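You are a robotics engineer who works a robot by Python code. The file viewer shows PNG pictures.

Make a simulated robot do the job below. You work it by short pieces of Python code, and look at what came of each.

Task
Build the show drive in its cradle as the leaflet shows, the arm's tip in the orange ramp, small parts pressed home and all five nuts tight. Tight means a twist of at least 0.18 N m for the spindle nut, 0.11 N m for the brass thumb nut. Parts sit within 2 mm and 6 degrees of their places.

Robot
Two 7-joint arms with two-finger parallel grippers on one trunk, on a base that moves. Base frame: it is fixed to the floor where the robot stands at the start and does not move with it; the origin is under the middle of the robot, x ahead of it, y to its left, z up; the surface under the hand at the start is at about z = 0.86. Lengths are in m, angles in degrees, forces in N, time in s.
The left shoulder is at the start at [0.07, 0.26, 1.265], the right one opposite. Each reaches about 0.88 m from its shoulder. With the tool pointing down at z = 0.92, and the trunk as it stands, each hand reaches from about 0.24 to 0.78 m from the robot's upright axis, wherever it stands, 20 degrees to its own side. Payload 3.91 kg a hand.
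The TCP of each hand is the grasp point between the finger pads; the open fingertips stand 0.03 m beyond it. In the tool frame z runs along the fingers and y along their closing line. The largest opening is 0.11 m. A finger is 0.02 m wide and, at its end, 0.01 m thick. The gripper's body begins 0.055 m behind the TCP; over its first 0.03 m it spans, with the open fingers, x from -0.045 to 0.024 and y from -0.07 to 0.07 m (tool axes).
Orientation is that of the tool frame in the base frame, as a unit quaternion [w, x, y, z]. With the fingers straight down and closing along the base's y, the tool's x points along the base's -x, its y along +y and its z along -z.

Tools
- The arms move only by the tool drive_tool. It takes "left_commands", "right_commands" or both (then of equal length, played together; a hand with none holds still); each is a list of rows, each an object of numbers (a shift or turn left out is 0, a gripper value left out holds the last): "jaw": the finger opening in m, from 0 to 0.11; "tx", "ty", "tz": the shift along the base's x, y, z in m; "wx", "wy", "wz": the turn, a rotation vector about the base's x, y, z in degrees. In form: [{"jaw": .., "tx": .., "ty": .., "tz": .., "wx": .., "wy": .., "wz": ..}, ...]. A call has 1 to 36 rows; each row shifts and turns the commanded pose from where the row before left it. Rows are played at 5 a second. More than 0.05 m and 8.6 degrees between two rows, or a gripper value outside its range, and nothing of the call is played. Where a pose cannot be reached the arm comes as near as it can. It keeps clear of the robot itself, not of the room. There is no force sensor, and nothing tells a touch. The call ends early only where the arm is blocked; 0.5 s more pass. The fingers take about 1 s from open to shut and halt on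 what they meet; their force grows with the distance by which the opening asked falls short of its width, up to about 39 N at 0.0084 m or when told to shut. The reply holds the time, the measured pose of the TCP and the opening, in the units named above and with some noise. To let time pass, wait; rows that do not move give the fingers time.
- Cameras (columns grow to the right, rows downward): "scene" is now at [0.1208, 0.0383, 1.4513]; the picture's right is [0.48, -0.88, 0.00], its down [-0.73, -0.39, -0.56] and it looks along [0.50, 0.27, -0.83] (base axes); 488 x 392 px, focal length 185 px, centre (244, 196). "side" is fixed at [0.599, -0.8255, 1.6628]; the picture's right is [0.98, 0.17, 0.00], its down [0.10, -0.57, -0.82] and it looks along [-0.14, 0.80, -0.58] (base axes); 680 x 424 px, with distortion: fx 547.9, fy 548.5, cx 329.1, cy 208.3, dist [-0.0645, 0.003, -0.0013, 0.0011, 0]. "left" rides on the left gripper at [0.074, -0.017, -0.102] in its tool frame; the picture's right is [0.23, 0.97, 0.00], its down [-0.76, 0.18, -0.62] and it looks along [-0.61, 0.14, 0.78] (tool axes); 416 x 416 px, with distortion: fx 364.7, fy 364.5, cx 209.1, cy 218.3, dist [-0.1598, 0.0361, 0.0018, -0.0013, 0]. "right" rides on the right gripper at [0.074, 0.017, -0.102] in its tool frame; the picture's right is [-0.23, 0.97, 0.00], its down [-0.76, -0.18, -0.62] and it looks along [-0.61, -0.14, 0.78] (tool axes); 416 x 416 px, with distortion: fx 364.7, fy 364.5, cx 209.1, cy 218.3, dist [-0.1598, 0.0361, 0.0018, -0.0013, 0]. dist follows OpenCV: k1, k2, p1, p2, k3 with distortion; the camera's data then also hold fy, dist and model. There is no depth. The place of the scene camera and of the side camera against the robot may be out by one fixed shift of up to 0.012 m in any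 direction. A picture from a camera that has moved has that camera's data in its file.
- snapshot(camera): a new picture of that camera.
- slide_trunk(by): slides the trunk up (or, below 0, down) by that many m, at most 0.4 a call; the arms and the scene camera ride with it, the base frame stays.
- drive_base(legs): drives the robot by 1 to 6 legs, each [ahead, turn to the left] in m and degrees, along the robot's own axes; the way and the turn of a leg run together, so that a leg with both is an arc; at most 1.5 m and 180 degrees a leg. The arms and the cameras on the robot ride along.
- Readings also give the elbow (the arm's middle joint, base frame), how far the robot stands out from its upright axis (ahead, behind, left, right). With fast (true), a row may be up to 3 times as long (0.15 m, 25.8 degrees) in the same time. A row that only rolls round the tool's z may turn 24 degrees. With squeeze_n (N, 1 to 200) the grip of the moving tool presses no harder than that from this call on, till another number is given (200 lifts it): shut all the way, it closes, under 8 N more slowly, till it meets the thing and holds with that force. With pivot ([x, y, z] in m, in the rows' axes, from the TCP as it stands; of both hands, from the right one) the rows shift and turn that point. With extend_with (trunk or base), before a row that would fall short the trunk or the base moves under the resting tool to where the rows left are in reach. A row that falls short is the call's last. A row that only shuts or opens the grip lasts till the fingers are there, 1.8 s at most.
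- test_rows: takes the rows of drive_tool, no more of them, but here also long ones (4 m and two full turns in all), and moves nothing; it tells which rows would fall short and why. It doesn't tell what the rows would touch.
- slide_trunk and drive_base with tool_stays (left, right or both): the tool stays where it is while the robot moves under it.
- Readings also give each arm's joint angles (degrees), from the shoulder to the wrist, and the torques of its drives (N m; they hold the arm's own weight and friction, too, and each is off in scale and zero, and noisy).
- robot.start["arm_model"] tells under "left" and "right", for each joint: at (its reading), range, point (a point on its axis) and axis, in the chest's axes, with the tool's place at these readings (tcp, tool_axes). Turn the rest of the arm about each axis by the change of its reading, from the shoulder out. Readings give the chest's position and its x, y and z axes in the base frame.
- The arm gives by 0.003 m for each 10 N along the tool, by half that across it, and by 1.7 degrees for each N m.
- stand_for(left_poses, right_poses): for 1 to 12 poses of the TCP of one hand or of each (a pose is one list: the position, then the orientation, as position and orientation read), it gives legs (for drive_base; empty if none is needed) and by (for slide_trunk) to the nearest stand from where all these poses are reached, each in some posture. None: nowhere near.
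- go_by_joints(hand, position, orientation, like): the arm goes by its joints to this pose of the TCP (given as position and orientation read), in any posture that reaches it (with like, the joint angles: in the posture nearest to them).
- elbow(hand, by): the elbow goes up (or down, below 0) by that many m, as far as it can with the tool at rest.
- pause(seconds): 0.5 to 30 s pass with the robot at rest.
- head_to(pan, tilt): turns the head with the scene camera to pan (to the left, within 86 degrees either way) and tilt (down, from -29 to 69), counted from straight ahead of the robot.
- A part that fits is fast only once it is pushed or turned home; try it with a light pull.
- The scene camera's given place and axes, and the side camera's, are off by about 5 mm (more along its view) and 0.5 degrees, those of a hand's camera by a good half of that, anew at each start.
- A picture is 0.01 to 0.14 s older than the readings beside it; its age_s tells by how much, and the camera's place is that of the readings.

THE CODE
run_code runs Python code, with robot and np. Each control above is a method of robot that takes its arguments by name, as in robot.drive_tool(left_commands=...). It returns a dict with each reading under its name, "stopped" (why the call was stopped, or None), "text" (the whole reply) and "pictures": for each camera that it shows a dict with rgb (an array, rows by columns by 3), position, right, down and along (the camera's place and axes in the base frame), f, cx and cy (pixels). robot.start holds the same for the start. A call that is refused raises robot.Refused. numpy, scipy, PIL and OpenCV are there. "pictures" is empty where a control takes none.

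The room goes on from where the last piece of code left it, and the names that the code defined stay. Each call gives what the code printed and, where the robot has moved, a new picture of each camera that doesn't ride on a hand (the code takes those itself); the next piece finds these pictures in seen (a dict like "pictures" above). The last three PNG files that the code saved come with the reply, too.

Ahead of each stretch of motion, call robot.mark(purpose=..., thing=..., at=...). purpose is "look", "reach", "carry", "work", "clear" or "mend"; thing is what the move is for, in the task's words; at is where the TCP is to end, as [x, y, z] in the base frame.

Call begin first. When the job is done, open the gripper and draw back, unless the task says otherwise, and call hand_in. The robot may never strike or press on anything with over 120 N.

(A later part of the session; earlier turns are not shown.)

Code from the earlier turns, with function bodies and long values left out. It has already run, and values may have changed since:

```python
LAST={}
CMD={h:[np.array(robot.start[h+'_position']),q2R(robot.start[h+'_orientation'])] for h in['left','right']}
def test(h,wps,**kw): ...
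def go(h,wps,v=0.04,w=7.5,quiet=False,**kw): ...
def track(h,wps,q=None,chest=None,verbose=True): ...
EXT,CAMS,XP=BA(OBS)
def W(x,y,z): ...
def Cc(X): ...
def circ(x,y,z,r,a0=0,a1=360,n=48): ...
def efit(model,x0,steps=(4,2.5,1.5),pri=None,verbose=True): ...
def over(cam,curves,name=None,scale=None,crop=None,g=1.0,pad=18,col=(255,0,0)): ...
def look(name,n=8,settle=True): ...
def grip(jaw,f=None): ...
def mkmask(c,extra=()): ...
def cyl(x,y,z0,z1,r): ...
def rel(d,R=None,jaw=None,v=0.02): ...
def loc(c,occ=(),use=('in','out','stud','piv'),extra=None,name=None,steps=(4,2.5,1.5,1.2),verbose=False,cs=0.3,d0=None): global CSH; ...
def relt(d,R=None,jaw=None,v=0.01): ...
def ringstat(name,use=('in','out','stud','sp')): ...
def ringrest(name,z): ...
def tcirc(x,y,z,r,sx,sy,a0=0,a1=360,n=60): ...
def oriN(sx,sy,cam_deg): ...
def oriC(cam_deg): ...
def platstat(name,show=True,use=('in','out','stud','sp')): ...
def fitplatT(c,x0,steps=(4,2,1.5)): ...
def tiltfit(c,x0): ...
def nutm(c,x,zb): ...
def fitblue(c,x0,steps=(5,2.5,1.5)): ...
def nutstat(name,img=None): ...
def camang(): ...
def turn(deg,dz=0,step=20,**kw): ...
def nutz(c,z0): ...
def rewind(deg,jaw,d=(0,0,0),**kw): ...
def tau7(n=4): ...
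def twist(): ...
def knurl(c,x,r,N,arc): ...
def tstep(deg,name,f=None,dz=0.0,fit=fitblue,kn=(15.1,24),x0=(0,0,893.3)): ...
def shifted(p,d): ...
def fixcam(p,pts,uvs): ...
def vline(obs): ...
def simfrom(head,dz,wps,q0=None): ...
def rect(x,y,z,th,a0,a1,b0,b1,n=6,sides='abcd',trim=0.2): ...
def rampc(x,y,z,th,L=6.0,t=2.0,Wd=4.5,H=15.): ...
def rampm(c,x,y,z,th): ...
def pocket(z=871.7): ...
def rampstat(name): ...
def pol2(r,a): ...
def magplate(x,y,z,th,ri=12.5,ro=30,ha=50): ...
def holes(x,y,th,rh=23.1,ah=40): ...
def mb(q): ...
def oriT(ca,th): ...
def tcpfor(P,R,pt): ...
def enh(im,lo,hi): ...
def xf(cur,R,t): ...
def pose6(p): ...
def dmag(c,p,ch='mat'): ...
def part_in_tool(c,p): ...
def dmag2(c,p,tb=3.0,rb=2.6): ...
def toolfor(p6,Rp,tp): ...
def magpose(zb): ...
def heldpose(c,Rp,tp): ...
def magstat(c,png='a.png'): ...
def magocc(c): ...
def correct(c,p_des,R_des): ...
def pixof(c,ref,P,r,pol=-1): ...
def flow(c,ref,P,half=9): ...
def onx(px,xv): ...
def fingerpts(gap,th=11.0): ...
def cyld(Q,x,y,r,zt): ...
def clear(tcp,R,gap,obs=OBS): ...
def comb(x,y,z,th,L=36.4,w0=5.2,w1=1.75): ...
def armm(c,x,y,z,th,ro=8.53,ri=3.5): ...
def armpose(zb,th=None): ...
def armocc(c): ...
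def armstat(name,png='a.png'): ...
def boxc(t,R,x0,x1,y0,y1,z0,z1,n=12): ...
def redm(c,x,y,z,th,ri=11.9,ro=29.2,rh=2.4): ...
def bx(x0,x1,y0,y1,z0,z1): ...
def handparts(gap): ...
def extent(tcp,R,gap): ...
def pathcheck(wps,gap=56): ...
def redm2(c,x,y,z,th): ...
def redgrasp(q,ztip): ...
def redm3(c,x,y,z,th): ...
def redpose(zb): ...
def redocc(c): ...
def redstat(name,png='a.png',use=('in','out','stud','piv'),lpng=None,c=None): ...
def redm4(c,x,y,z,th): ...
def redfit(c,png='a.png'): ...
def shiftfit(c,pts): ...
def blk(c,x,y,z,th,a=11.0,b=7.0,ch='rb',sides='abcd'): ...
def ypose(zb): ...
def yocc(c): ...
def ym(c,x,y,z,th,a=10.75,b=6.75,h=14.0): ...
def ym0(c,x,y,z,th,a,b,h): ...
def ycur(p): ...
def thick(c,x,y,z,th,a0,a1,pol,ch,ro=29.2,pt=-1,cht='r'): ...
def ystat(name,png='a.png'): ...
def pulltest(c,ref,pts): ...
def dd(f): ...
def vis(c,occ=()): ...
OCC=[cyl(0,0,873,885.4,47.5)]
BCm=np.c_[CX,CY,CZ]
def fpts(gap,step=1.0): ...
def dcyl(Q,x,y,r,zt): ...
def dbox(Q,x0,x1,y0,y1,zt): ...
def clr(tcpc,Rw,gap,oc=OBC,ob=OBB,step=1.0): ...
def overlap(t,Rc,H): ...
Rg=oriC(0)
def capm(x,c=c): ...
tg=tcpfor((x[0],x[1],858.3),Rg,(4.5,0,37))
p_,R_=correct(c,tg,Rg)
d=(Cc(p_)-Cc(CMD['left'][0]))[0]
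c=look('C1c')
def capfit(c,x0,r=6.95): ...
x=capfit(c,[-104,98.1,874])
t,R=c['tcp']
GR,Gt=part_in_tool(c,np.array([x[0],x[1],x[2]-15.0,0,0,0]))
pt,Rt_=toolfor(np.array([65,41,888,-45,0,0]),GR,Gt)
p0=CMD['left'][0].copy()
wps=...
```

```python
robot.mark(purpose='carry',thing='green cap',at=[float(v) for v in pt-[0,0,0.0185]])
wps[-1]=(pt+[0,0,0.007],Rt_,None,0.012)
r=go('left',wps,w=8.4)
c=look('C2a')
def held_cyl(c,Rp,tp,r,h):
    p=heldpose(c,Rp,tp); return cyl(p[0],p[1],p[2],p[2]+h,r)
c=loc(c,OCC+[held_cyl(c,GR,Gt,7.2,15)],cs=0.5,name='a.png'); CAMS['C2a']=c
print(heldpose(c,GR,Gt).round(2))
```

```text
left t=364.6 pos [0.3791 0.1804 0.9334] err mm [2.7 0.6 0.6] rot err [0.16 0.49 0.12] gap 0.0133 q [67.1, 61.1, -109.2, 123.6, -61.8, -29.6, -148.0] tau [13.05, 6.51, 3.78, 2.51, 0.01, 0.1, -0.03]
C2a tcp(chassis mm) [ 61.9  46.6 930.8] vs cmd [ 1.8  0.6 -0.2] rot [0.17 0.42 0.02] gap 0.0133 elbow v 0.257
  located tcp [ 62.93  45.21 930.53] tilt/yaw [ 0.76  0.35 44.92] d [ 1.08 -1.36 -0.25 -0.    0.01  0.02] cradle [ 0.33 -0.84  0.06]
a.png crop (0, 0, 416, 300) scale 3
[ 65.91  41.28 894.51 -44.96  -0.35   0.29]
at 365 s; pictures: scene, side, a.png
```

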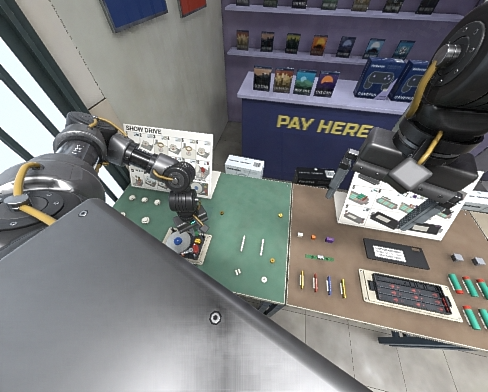

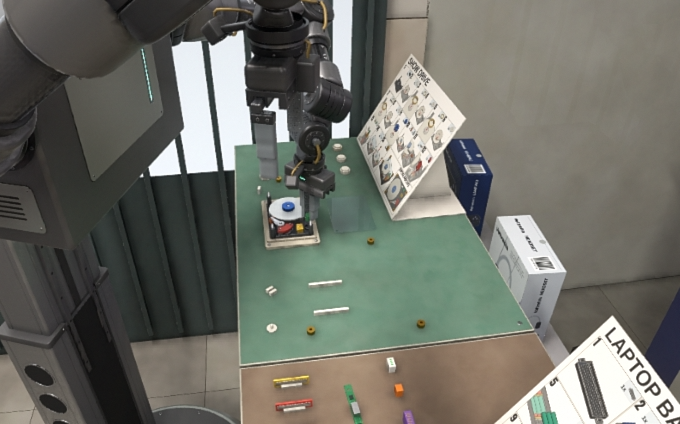

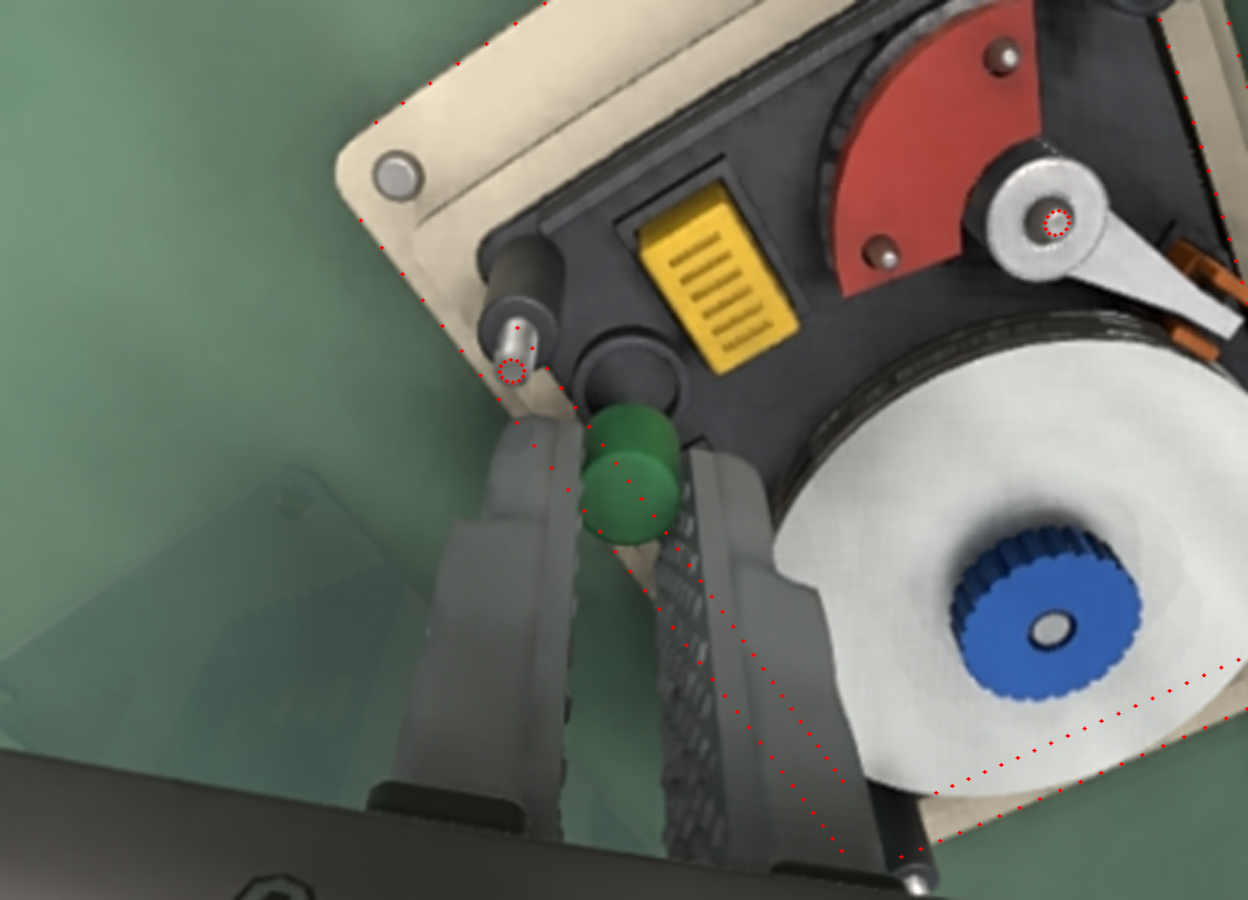

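```python
def ringm(x):
    o=[]
    for k in ['U3b','U2b','V2b','C2a','U3a']:
        cc=CAMS[k]; cp=Cc(cc['position'])[0]; a=np.degrees(np.arctan2(cp[1]-41,cp[0]-65))
        o.append((cc,circ(x[0],x[1],x[2],x[3],a+180-55,a+180+55,14),1,'g'))   # inner far wall (dark) -> top
        o.append((cc,circ(x[0],x[1],x[2],x[4],a-55,a+55,14),-1,'g'))
    return o
xr=efit(ringm,[65,41,874,7.4,9.4],steps=(1.5,1.2,1.0))
mkmask(c); 
def capfit2(c,x0,r=6.95):
    ca=camang()
    return efit(lambda y:[(c,circ(y[0],y[1],y[2]+15,r,ca-60,ca+60,20),-1,'g'),(c,circ(y[0],y[1],y[2]+15,r,ca+120,ca+240,20),0,'g'),(c,circ(y[0],y[1],y[2],r,ca-60,ca+60,16),-1,'g')],x0,steps=(3,2,1.5))
hp=heldpose(c,GR,Gt)
xc=capfit2(c,hp[:3]); print('pred',hp[:3].round(2))
t,R=c['tcp']; print('cap bottom in tool',(R.T@(W(*xc)-t))*1000)
over(c,[circ(xc[0],xc[1],xc[2]+15,6.95),circ(xc[0],xc[1],xc[2],6.95,-120,30,16),circ(*xr[:4]),circ(xr[0],xr[1],xr[2],xr[4])],'a.png',scale=9,crop=(160,90,260,190),g=0.6)
```

```text
fit [ 65.04  41.02 874.27   7.61   9.26] sd [0.02 0.02 0.19 0.08 0.06] n [14, 14, 14, 14, 14, 14, 0, 14, 14, 14] med px [0.1, 0.1, 0.1, 0.1, 0.0, 0.1, None, 0.1, 0.0, 0.1]
fit [ 67.56  40.8  897.03] sd [0.23 0.14 0.43] n [12, 9, 11] med px [0.17, 0.05, 0.76]
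pred [ 65.91  41.28 894.51]
cap bottom in tool [ 6.33552598 -0.64387844 33.50910025]
a.png crop (160, 90, 260, 190) scale 9
at 365 s; pictures: a.png
```

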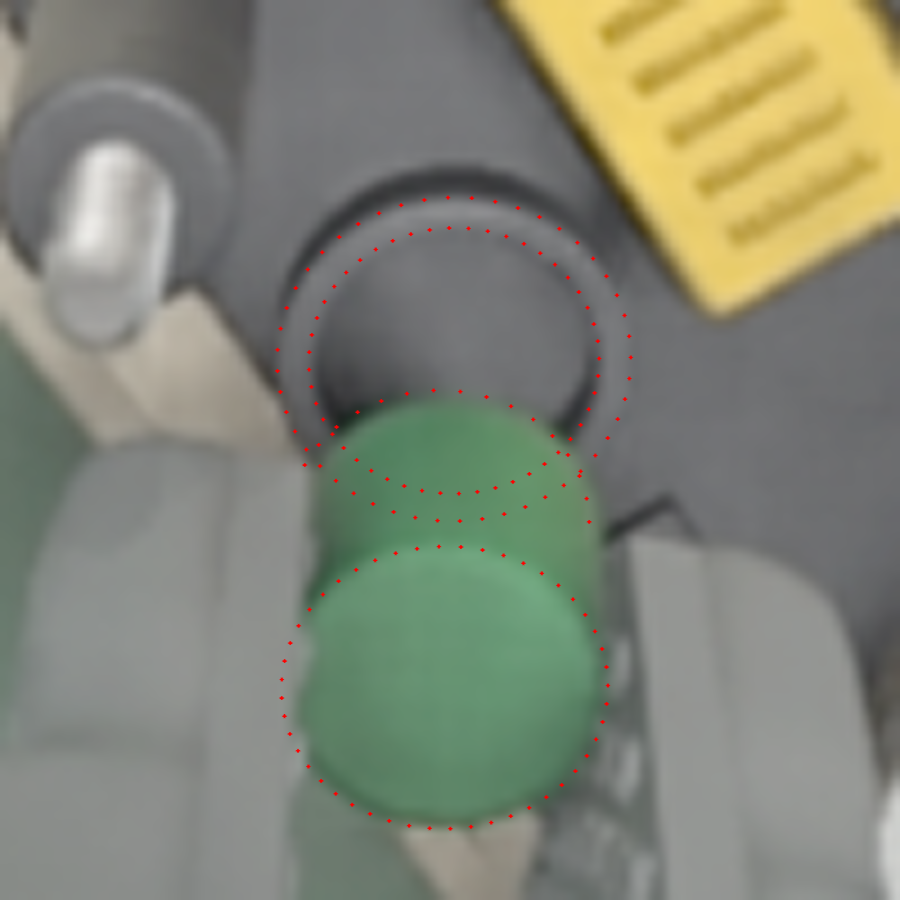

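```python
over(c,[circ(hp[0],hp[1],hp[2]+15,6.95),circ(hp[0],hp[1],hp[2],6.95,-120,30,16)],'a.png',scale=12,crop=(170,125,250,190),g=0.6)
c1=CAMS['C1c']; h1=heldpose(c1,GR,Gt)
over(c1,[circ(h1[0],h1[1],h1[2]+15,6.95),circ(h1[0],h1[1],h1[2],6.95,-75,75,16)],'b.png',scale=12,crop=(170,125,250,190),g=0.6)
```

```text
a.png crop (170, 125, 250, 190) scale 12
b.png crop (170, 125, 250, 190) scale 12
at 365 s; pictures: a.png, b.png
```

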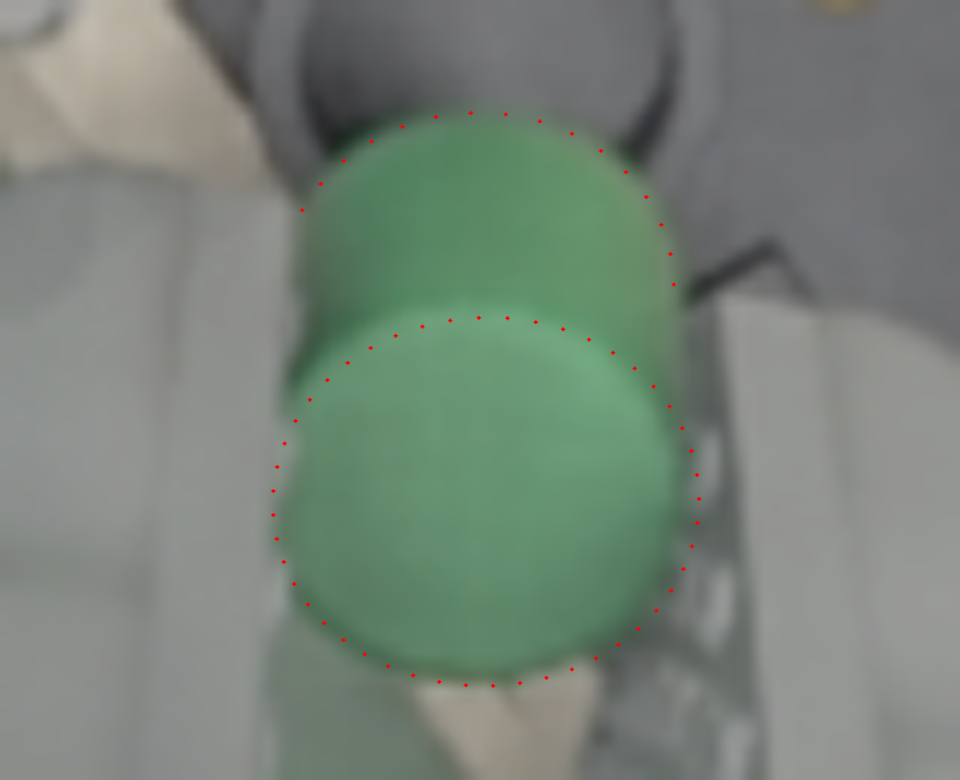

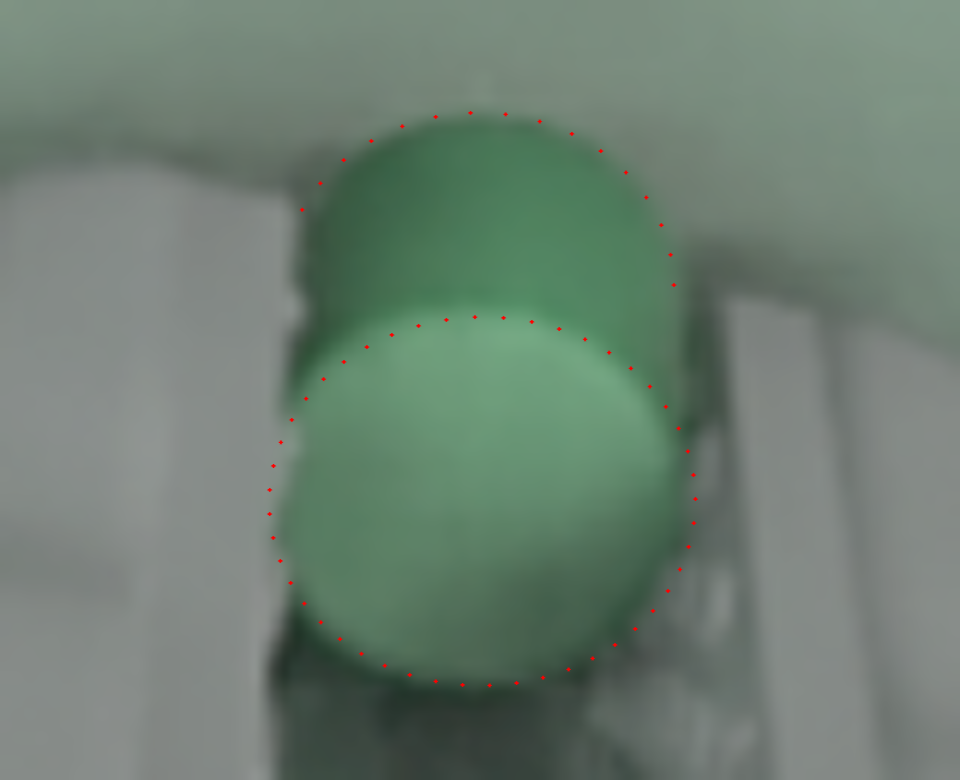

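```python
GP=np.array([65.04,41.02])
pt,Rt_=toolfor(np.array([GP[0]+0.15,GP[1],876.2,-45,0,0]),GR,Gt)
p_,R_=correct(c,pt,Rt_)
d=(Cc(p_)-Cc(CMD['left'][0]))[0]; print('move',d); assert np.hypot(d[0],d[1])<3 and -21<d[2]<-15
r=go('left',[(p_+[0,0,0.009],R_,None,0.01),(p_,R_,None,0.006)])
def gstat(name,png='a.png'):
    c=look(name); c=loc(c,OCC+[held_cyl(c,GR,Gt,7.2,15)],cs=0.5); CAMS[name]=c
    hp=heldpose(c,GR,Gt); print('  cap-ring',(hp[:2]-GP).round(2),'z %.2f'%hp[2],'tilt',hp[4:].round(2),'tau',LAST['left_joint torques'])
    over(c,[circ(hp[0],hp[1],hp[2]+15,6.95),circ(hp[0],hp[1],hp[2],6.95,-120,30,16),circ(GP[0],GP[1],874.3,7.6,-130,40,20),circ(GP[0],GP[1],874.3,9.3,-130,40,20)],png,scale=10,crop=(160,105,260,195),g=0.6)
    return c
c=gstat('C2b')
```

```text
move [ -0.89762677  -0.47672507 -18.3070259 ]
left t=366.0 pos [0.3759 0.1806 0.9134] err mm [ 0.2  0.1 -1.1] rot err [0.08 0.23 0.01] gap 0.0133 q [64.0, 60.8, -109.3, 121.2, -58.0, -31.6, -151.5] tau [12.13, 6.64, 3.78, 2.4, 0.2, 0.03, -0.09]
C2b tcp(chassis mm) [ 60.8  44.7 912. ] vs cmd [ 0.4  0.3 -0.8] rot [0.07 0.14 0.02] gap 0.0133 elbow v 0.258
  located tcp [ 61.91  43.03 911.82] tilt/yaw [ 0.07  0.03 44.79] d [ 1.1  -1.69 -0.14  0.01 -0.   -0.06] cradle [ 0.38 -0.78 -0.07]
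  cap-ring [ 0.13 -1.56] z 875.79 tilt [ 0.25 -0.18] tau [12.98, 7.19, 3.67, 2.76, 0.09, -0.01, -0.04]
a.png crop (160, 105, 260, 195) scale 10
at 367 s; pictures: scene, side, a.png
```

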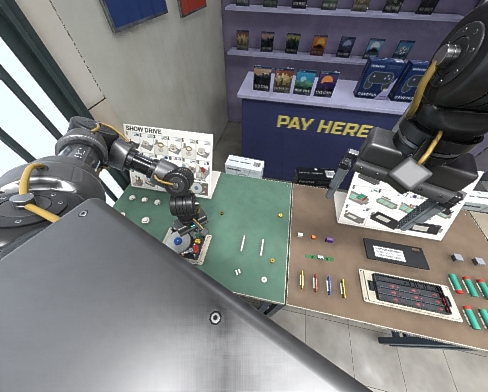

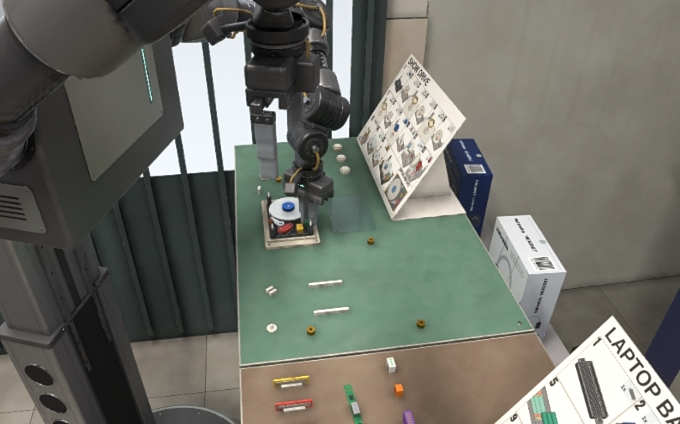

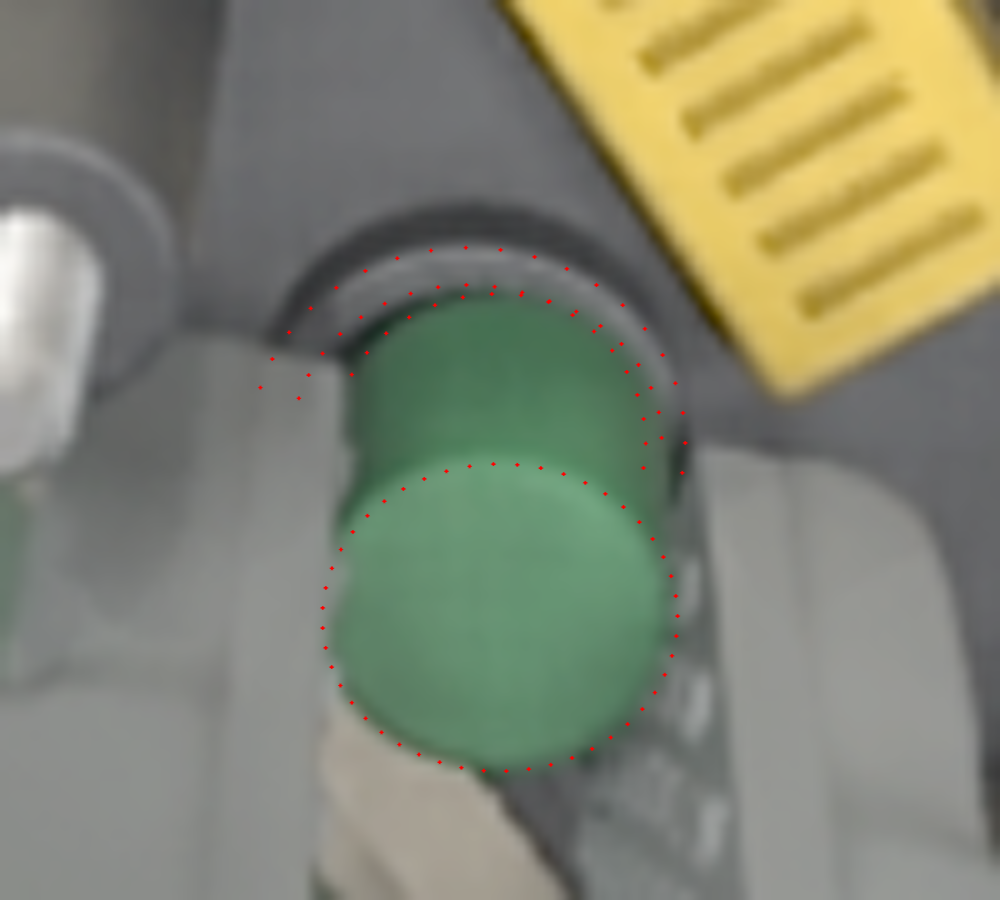

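```python
r=go('left',[rel((-0.05,1.15,-0.3),v=0.01)],quiet=True)
c=gstat('C2c')
```

```text
C2c tcp(chassis mm) [ 62.1  46.  912. ] vs cmd [ 0.9 -0.9 -0.4] rot [0.1  0.16 0.01] gap 0.0133 elbow v 0.259
  located tcp [ 62.62  43.98 911.46] tilt/yaw [ 0.1   0.03 44.77] d [ 0.55 -1.97 -0.58 -0.   -0.   -0.08] cradle [ 0.34 -0.75 -0.14]
  cap-ring [ 0.83 -0.61] z 875.43 tilt [ 0.23 -0.15] tau [12.11, 6.99, 3.4, 2.28, 0.11, -0.03, -0.07]
a.png crop (160, 105, 260, 195) scale 10
at 368 s; pictures: scene, side, a.png
```

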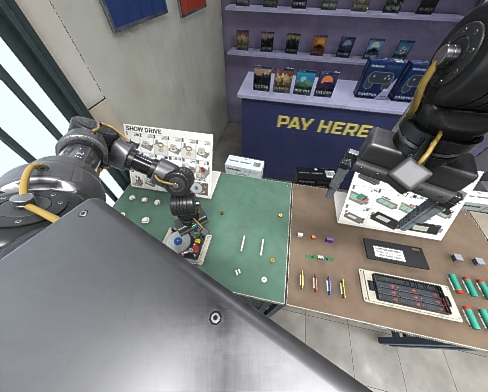

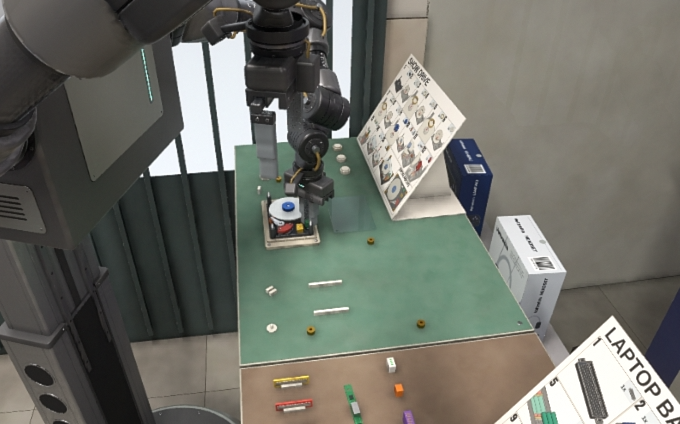

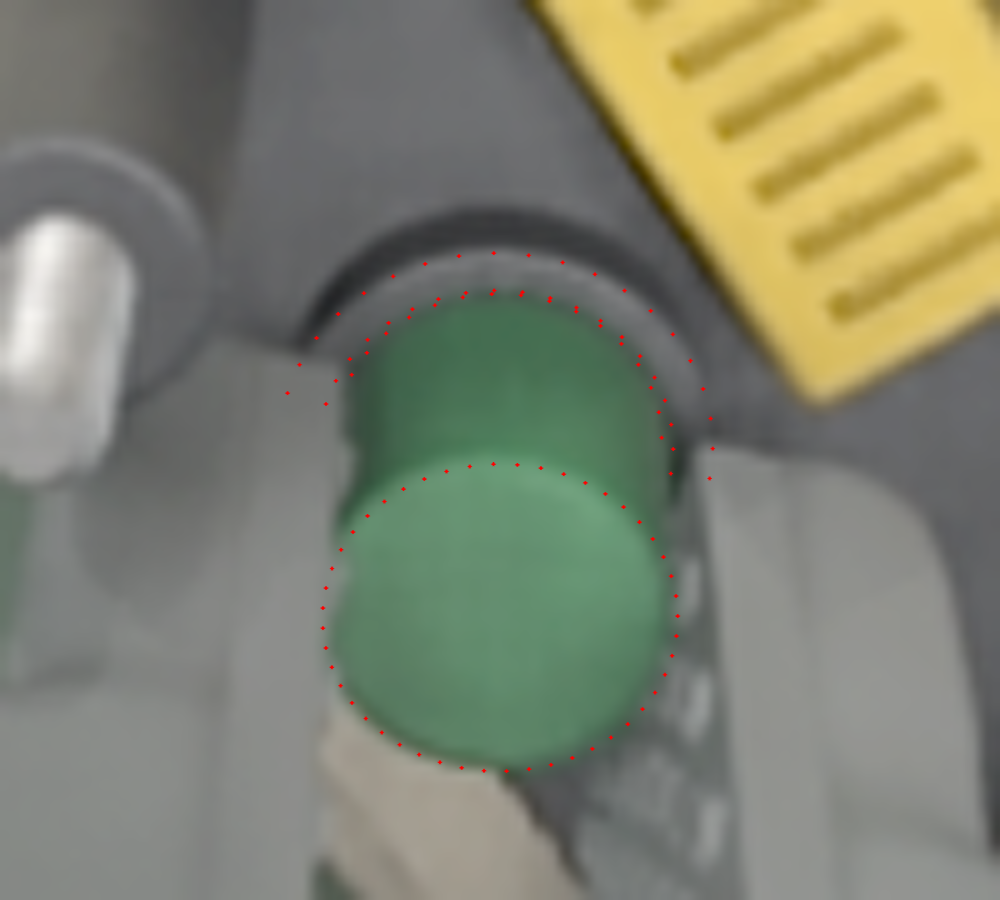

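```python
r=go('left',[rel((-0.55,0.45,-0.3),v=0.01)],quiet=True)
c=gstat('C2d')
```

```text
C2d tcp(chassis mm) [ 61.3  46.6 911.8] vs cmd [ 1.1 -0.7 -0.3] rot [0.1  0.16 0.01] gap 0.0133 elbow v 0.259
  located tcp [ 62.35  44.47 911.15] tilt/yaw [ 0.14 -0.   44.76] d [ 1.01 -2.15 -0.69  0.05  0.01 -0.09] cradle [ 0.38 -0.74 -0.15]
  cap-ring [ 0.52 -0.12] z 875.11 tilt [ 0.24 -0.1 ] tau [12.34, 6.77, 3.49, 2.55, 0.13, 0.01, -0.08]
a.png crop (160, 105, 260, 195) scale 10
at 369 s; pictures: scene, side, a.png
```

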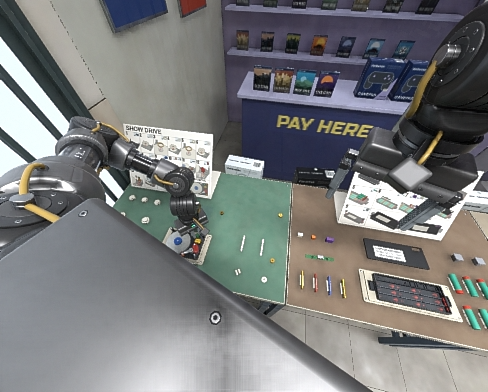

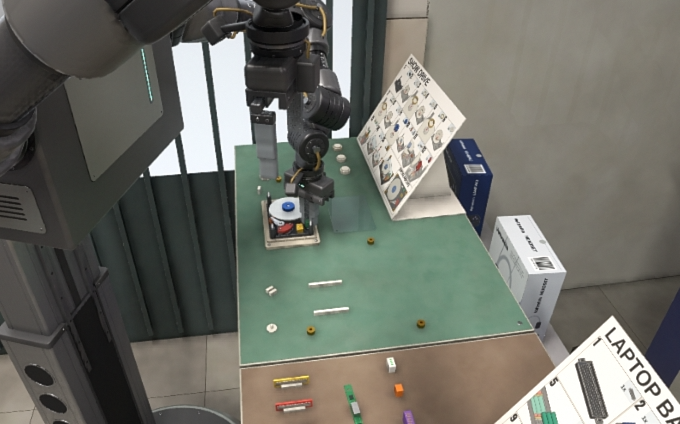

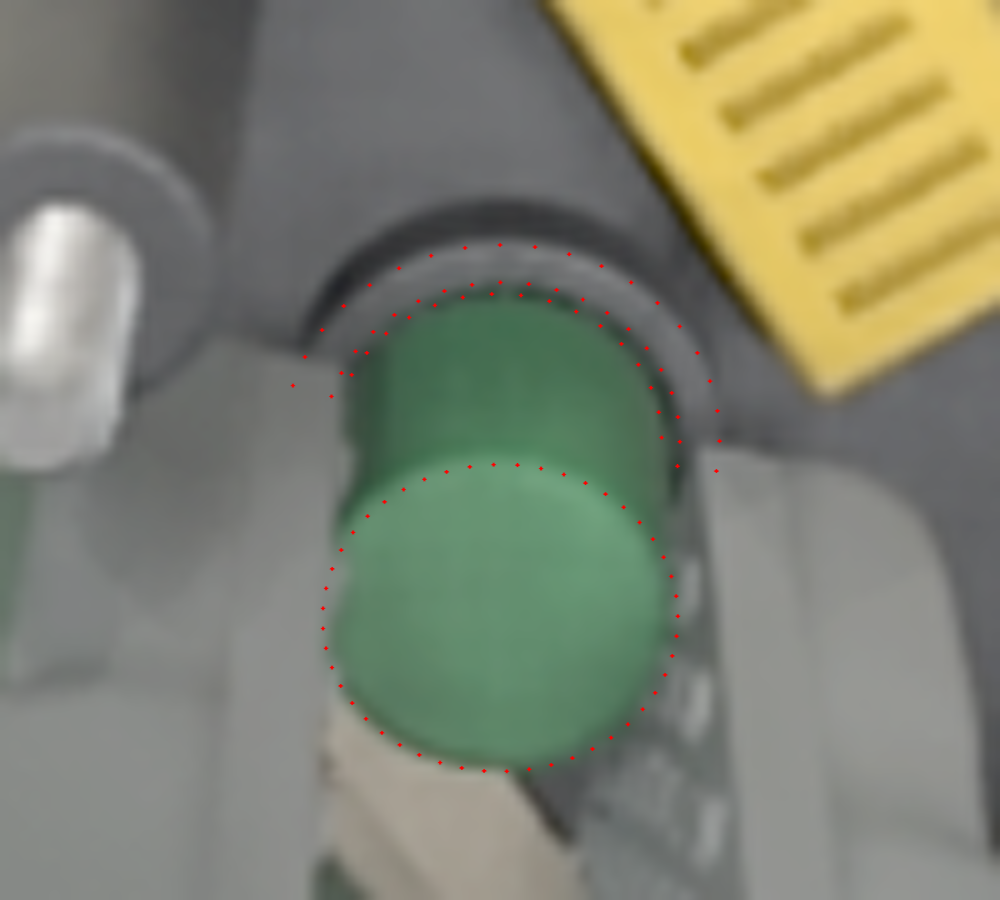

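```python
r=go('left',[rel((-0.3,0.1,-2.0),v=0.002),rel((-0.3,0.1,-5.6),v=0.002)],quiet=True)
c=gstat('C2e')
```

```text
C2e tcp(chassis mm) [ 60.7  46.  906.6] vs cmd [ 0.2 -0.7  0.1] rot [-0.05  0.13 -0.02] gap 0.0133 elbow v 0.258
  located tcp [ 61.41  44.64 906.32] tilt/yaw [-0.02  0.1  44.73] d [ 0.66 -1.31 -0.3   0.01  0.   -0.09] cradle [ 0.48 -0.78 -0.16]
  cap-ring [-0.31  0.04] z 870.29 tilt [ 0.21 -0.29] tau [11.76, 6.51, 3.01, 2.06, 0.12, -0.03, -0.06]
a.png crop (160, 105, 260, 195) scale 10
at 371 s; pictures: scene, side, a.png
```

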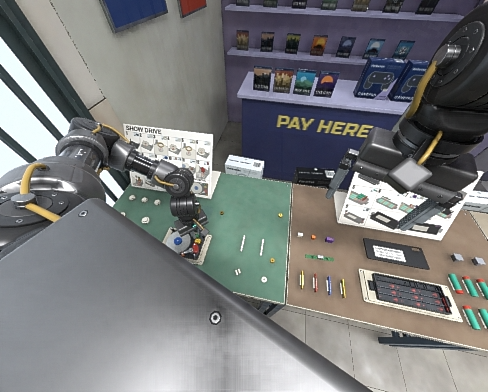

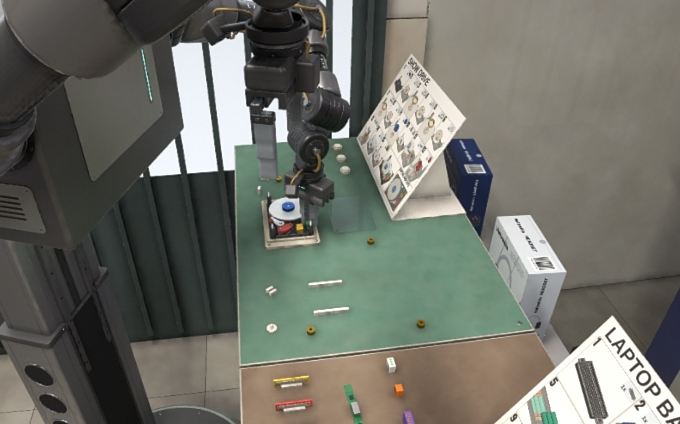

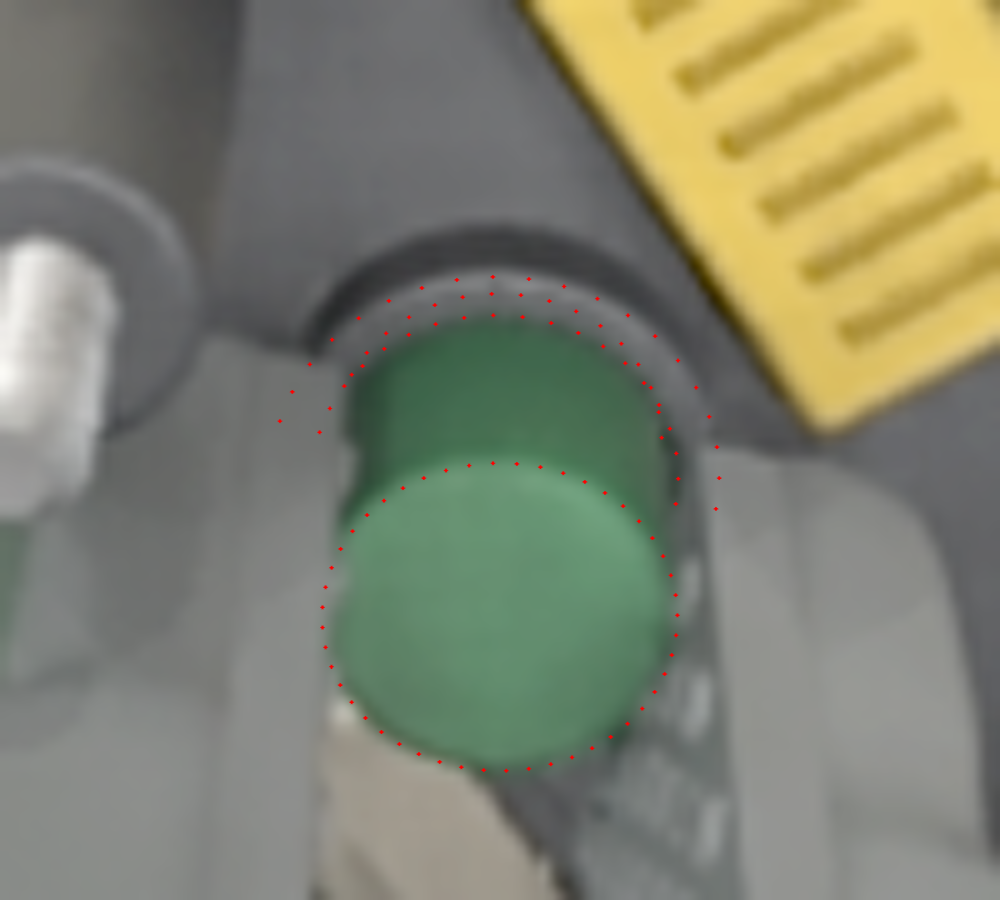

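```python
robot.mark(purpose='work',thing='green cap (press home)',at=[float(v) for v in W(61.4,44.6,905.5)])
grip(0.0,38)
zc=CMD['left'][0].copy()
r=go('left',[rel((0,0,-8.0),v=0.002)],quiet=True)
c=gstat('C2f')
```

```text
left t=371.0 pos [0.3771 0.1813 0.9082] err mm [ 0.1 -0.6 -0.1] rot err [-0.11  0.11  0.01] gap 0.0125 q [63.2, 60.8, -109.2, 120.1, -56.9, -31.5, -152.9] tau [11.39, 6.92, 2.94, 2.04, 0.17, -0.05, -0.09]
C2f tcp(chassis mm) [ 60.6  45.4 906.4] vs cmd [-0.3 -0.7  7.9] rot [ 0.05 -0.02 -0.02] gap 0.0125 elbow v 0.259
  located tcp [ 61.46  44.47 906.07] tilt/yaw [-0.06 -0.07 44.72] d [ 0.9  -0.94 -0.31  0.    0.   -0.1 ] cradle [ 0.4  -0.68 -0.14]
  cap-ring [-0.27 -0.03] z 870.03 tilt [ 0.39 -0.25] tau [6.71, 4.64, 0.61, 0.02, 0.77, 0.12, -0.08]
a.png crop (160, 105, 260, 195) scale 10
at 373 s; pictures: scene, side, a.png
```

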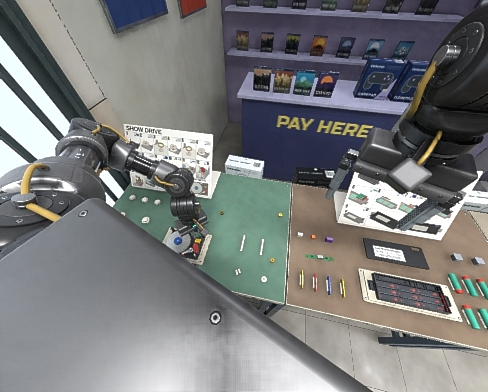

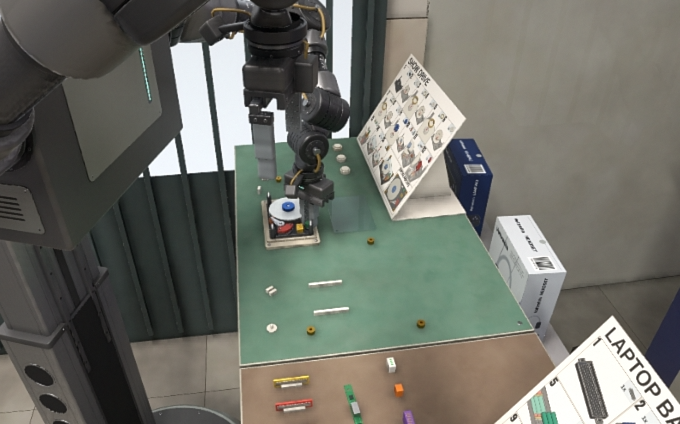

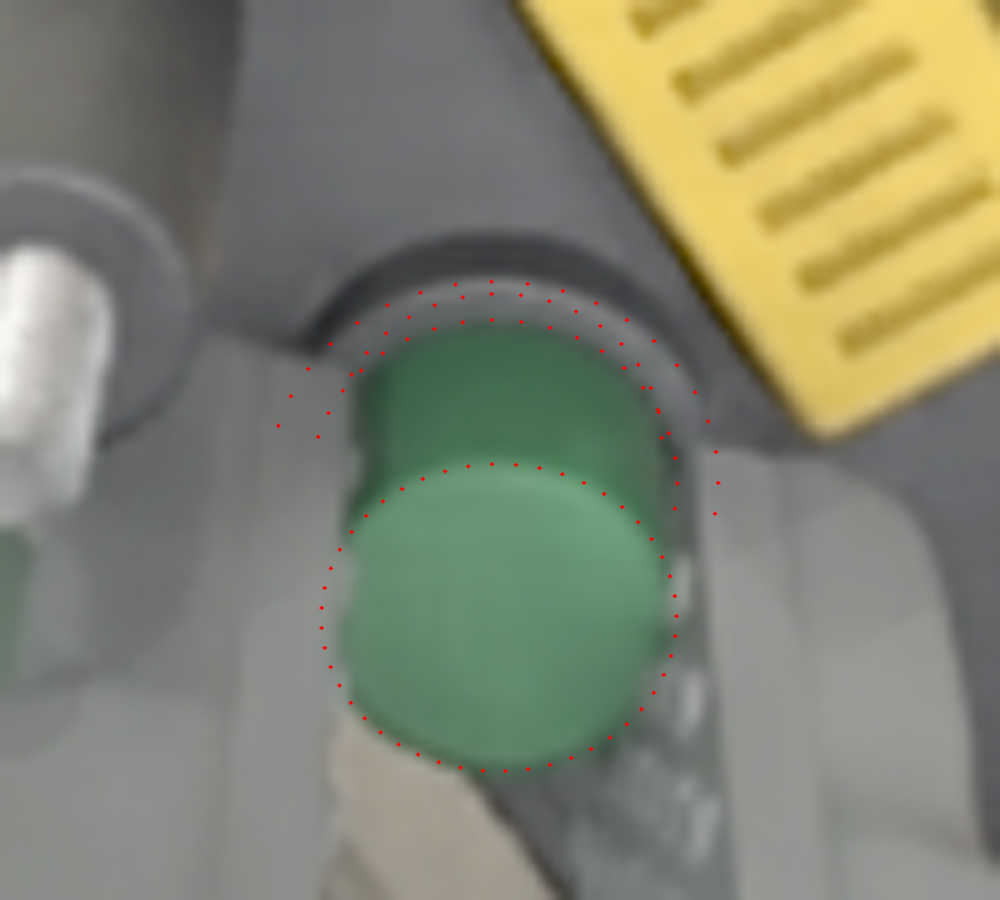

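```python
r=go('left',[rel((0,0,7.6),v=0.004)],quiet=True)
grip(0.0,1)
ref=gstat('C2g','b.png')
robot.mark(purpose='work',thing='green cap (light pull check)',at=[float(v) for v in W(61.4,44.6,908.5)])
r=go('left',[rel((0,0,2.8),v=0.002)],quiet=True)
c=gstat('C2h')
pts=[('capedge',np.array([69.9,36.1,885.])),('ring',np.array([71.5,34.5,874.3])),('conn',np.array([64,27,883.5])),('conn2',np.array([86,13,883.5])),('stud',np.array([89,44,908.8])),('piv',np.array([63.1,-23.95,889])),('nut',np.array([0,0,893.])),('cradlescrew',np.array([108,54,866.]))]
pulltest(c,ref,pts)
```

```text
left t=374.2 pos [0.3772 0.1808 0.9081] err mm [ 0.2 -1.1  0.2] rot err [0.28 0.35 0.1 ] gap 0.0137 q [63.2, 60.4, -109.1, 120.0, -57.6, -31.5, -152.3] tau [11.22, 7.14, 3.27, 1.96, 0.17, -0.06, -0.09]
C2g tcp(chassis mm) [ 60.7  45.7 906.2] vs cmd [ 0.  -0.7  0.1] rot [0.29 0.34 0.05] gap 0.0137 elbow v 0.256
  located tcp [ 61.46  44.55 906.09] tilt/yaw [ 0.37  0.01 44.78] d [ 0.76 -1.18 -0.09  0.    0.   -0.11] cradle [ 0.18 -0.77 -0.09]
  cap-ring [-0.49 -0.11] z 870.05 tilt [0.12 0.1 ] tau [11.41, 6.98, 3.09, 1.8, 0.09, -0.02, -0.1]
b.png crop (160, 105, 260, 195) scale 10
C2h tcp(chassis mm) [ 60.3  46.2 907.3] vs cmd [ 0.4 -0.1 -1.6] rot [ 0.35  0.31 -0.02] gap 0.0137 elbow v 0.256
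  located tcp [ 61.52  44.71 907.26] tilt/yaw [ 0.38 -0.05 44.74] d [ 1.26 -1.54 -0.05 -0.    0.   -0.08] cradle [ 0.34 -0.61 -0.12]
  cap-ring [-0.45  0.07] z 871.22 tilt [0.17 0.13] tau [12.15, 6.66, 3.43, 2.49, 0.12, -0.03, -0.09]
a.png crop (160, 105, 260, 195) scale 10
capedge [0.25 0.  ] 1.0 per mm slide [-0.05 -1.23]
ring [ 0.  -1.5] 0.97 per mm slide [-0.05 -1.07]
conn [-0.25 -1.25] 0.97 per mm slide [-0.21 -1.21]
conn2 [ 0.   -1.25] 1.0 per mm slide [-0.26 -0.89]
stud [ 0.5 -2. ] 0.96 per mm slide [ 0.32 -1.54]
piv [-0.75 -1.5 ] 0.99 per mm slide [-1.07 -0.98]
nut [-0.75 -1.75] 0.99 per mm slide [-0.73 -1.5 ]
cradlescrew [ 0.5  -1.25] 0.98 per mm slide [ 0.48 -0.76]
at 376 s; pictures: scene, side, b.png, a.png
```

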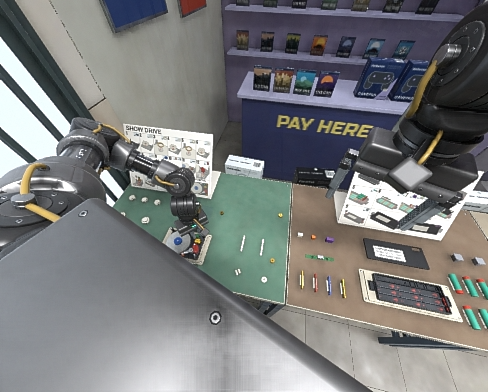

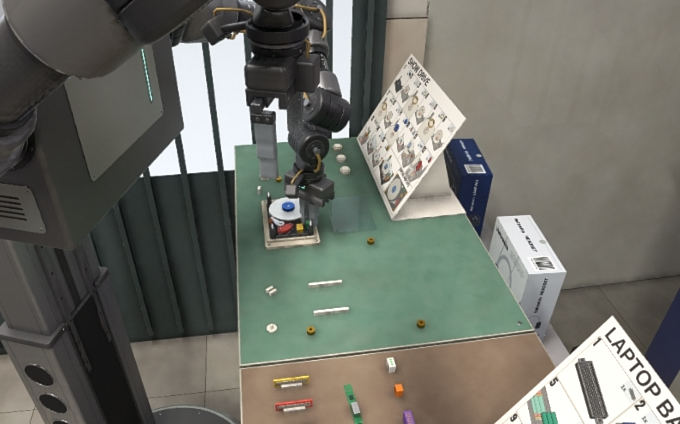

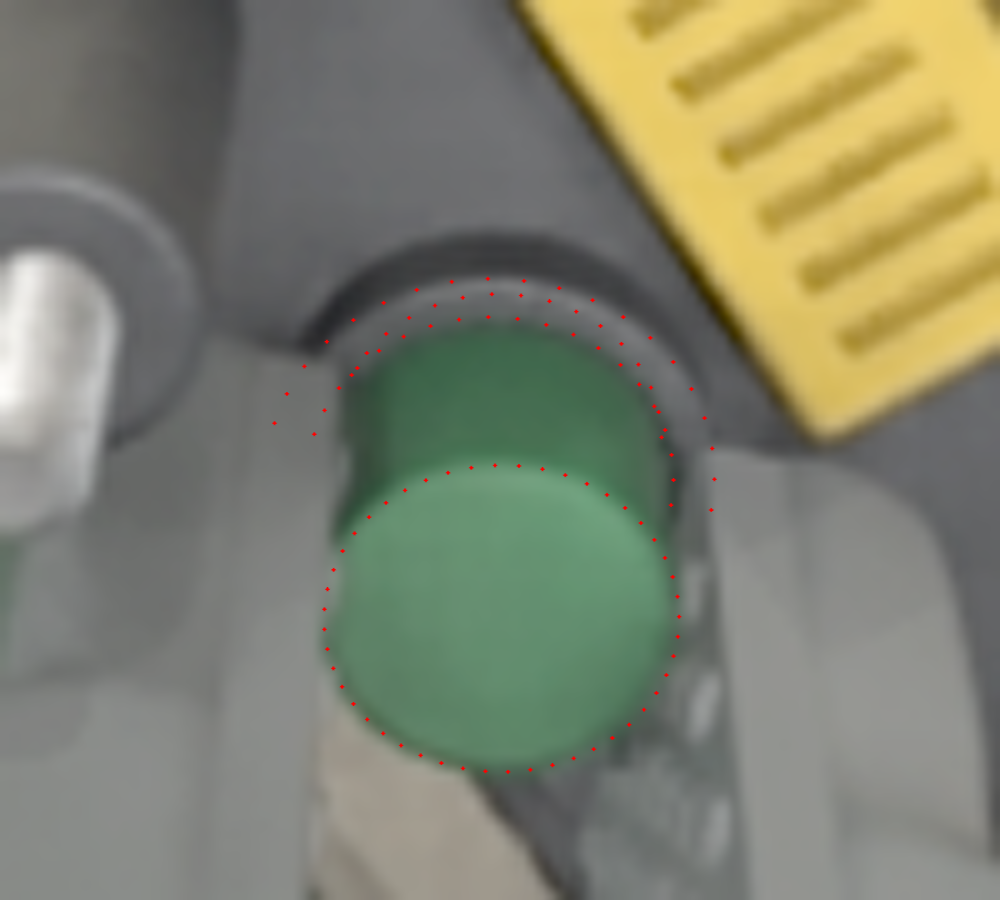

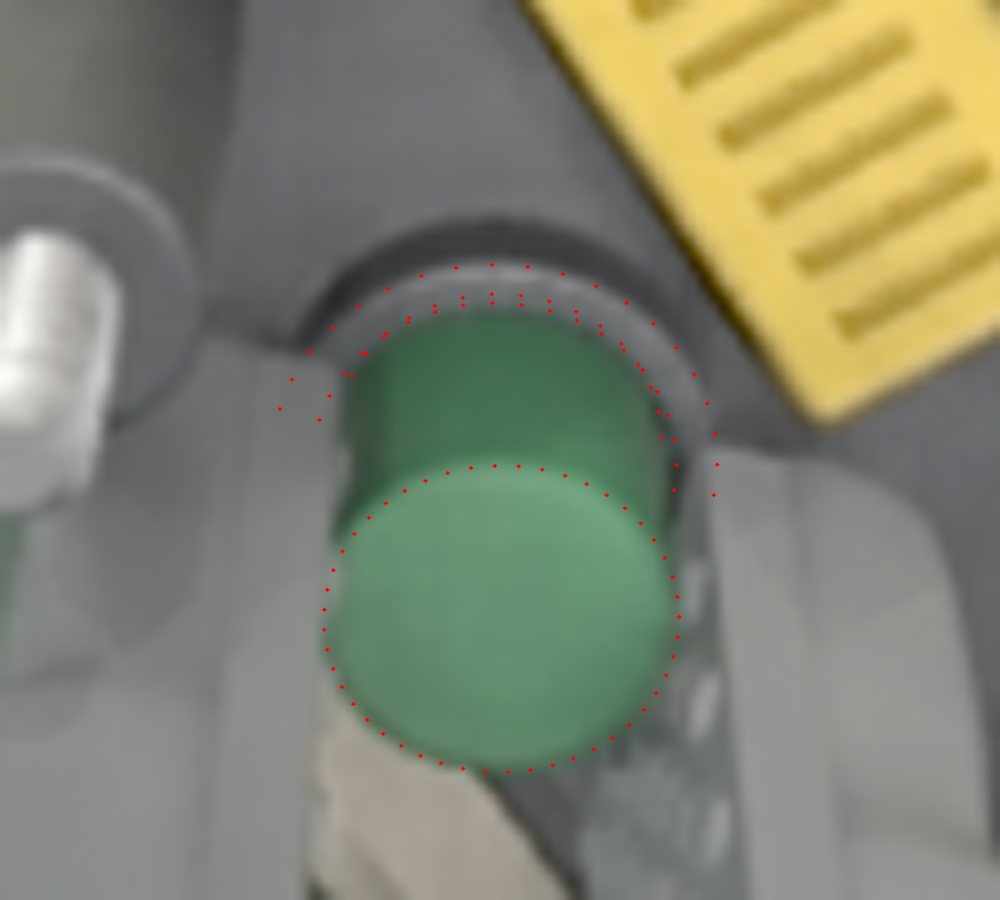

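```python
r=go('left',[rel((0,0,2.5),v=0.002)],quiet=True)
c=gstat('C2i')
pulltest(c,ref,pts)
```

```text
C2i tcp(chassis mm) [ 59.6  47.1 910.5] vs cmd [ 1.   0.8 -0.9] rot [ 0.34  0.39 -0.  ] gap 0.0137 elbow v 0.258
  located tcp [ 61.35  45.11 909.9 ] tilt/yaw [ 0.46 -0.01 44.74] d [ 1.79 -2.02 -0.58  0.03  0.   -0.09] cradle [ 0.29 -0.74 -0.14]
  cap-ring [-0.66  0.43] z 873.86 tilt [0.1  0.19] tau [12.35, 6.28, 3.42, 2.49, 0.11, -0.01, -0.06]
a.png crop (160, 105, 260, 195) scale 10
capedge [0.25 0.  ] 0.99 per mm slide [-0.05 -1.23]
ring [ 0.75 -5.  ] 0.98 per mm slide [-0.05 -1.07]
conn [ 0.  -5.5] 0.85 per mm slide [-0.21 -1.21]
conn2 [-0.25 -4.75] 0.99 per mm slide [-0.26 -0.89]
stud [ 2.25 -7.5 ] 0.97 per mm slide [ 0.32 -1.54]
piv [-2.75 -5.  ] 0.99 per mm slide [-1.07 -0.98]
nut [-2.  -6.5] 0.99 per mm slide [-0.73 -1.5 ]
cradlescrew [ 2.25 -4.25] 0.98 per mm slide [ 0.48 -0.76]
at 377 s; pictures: scene, side, a.png
```

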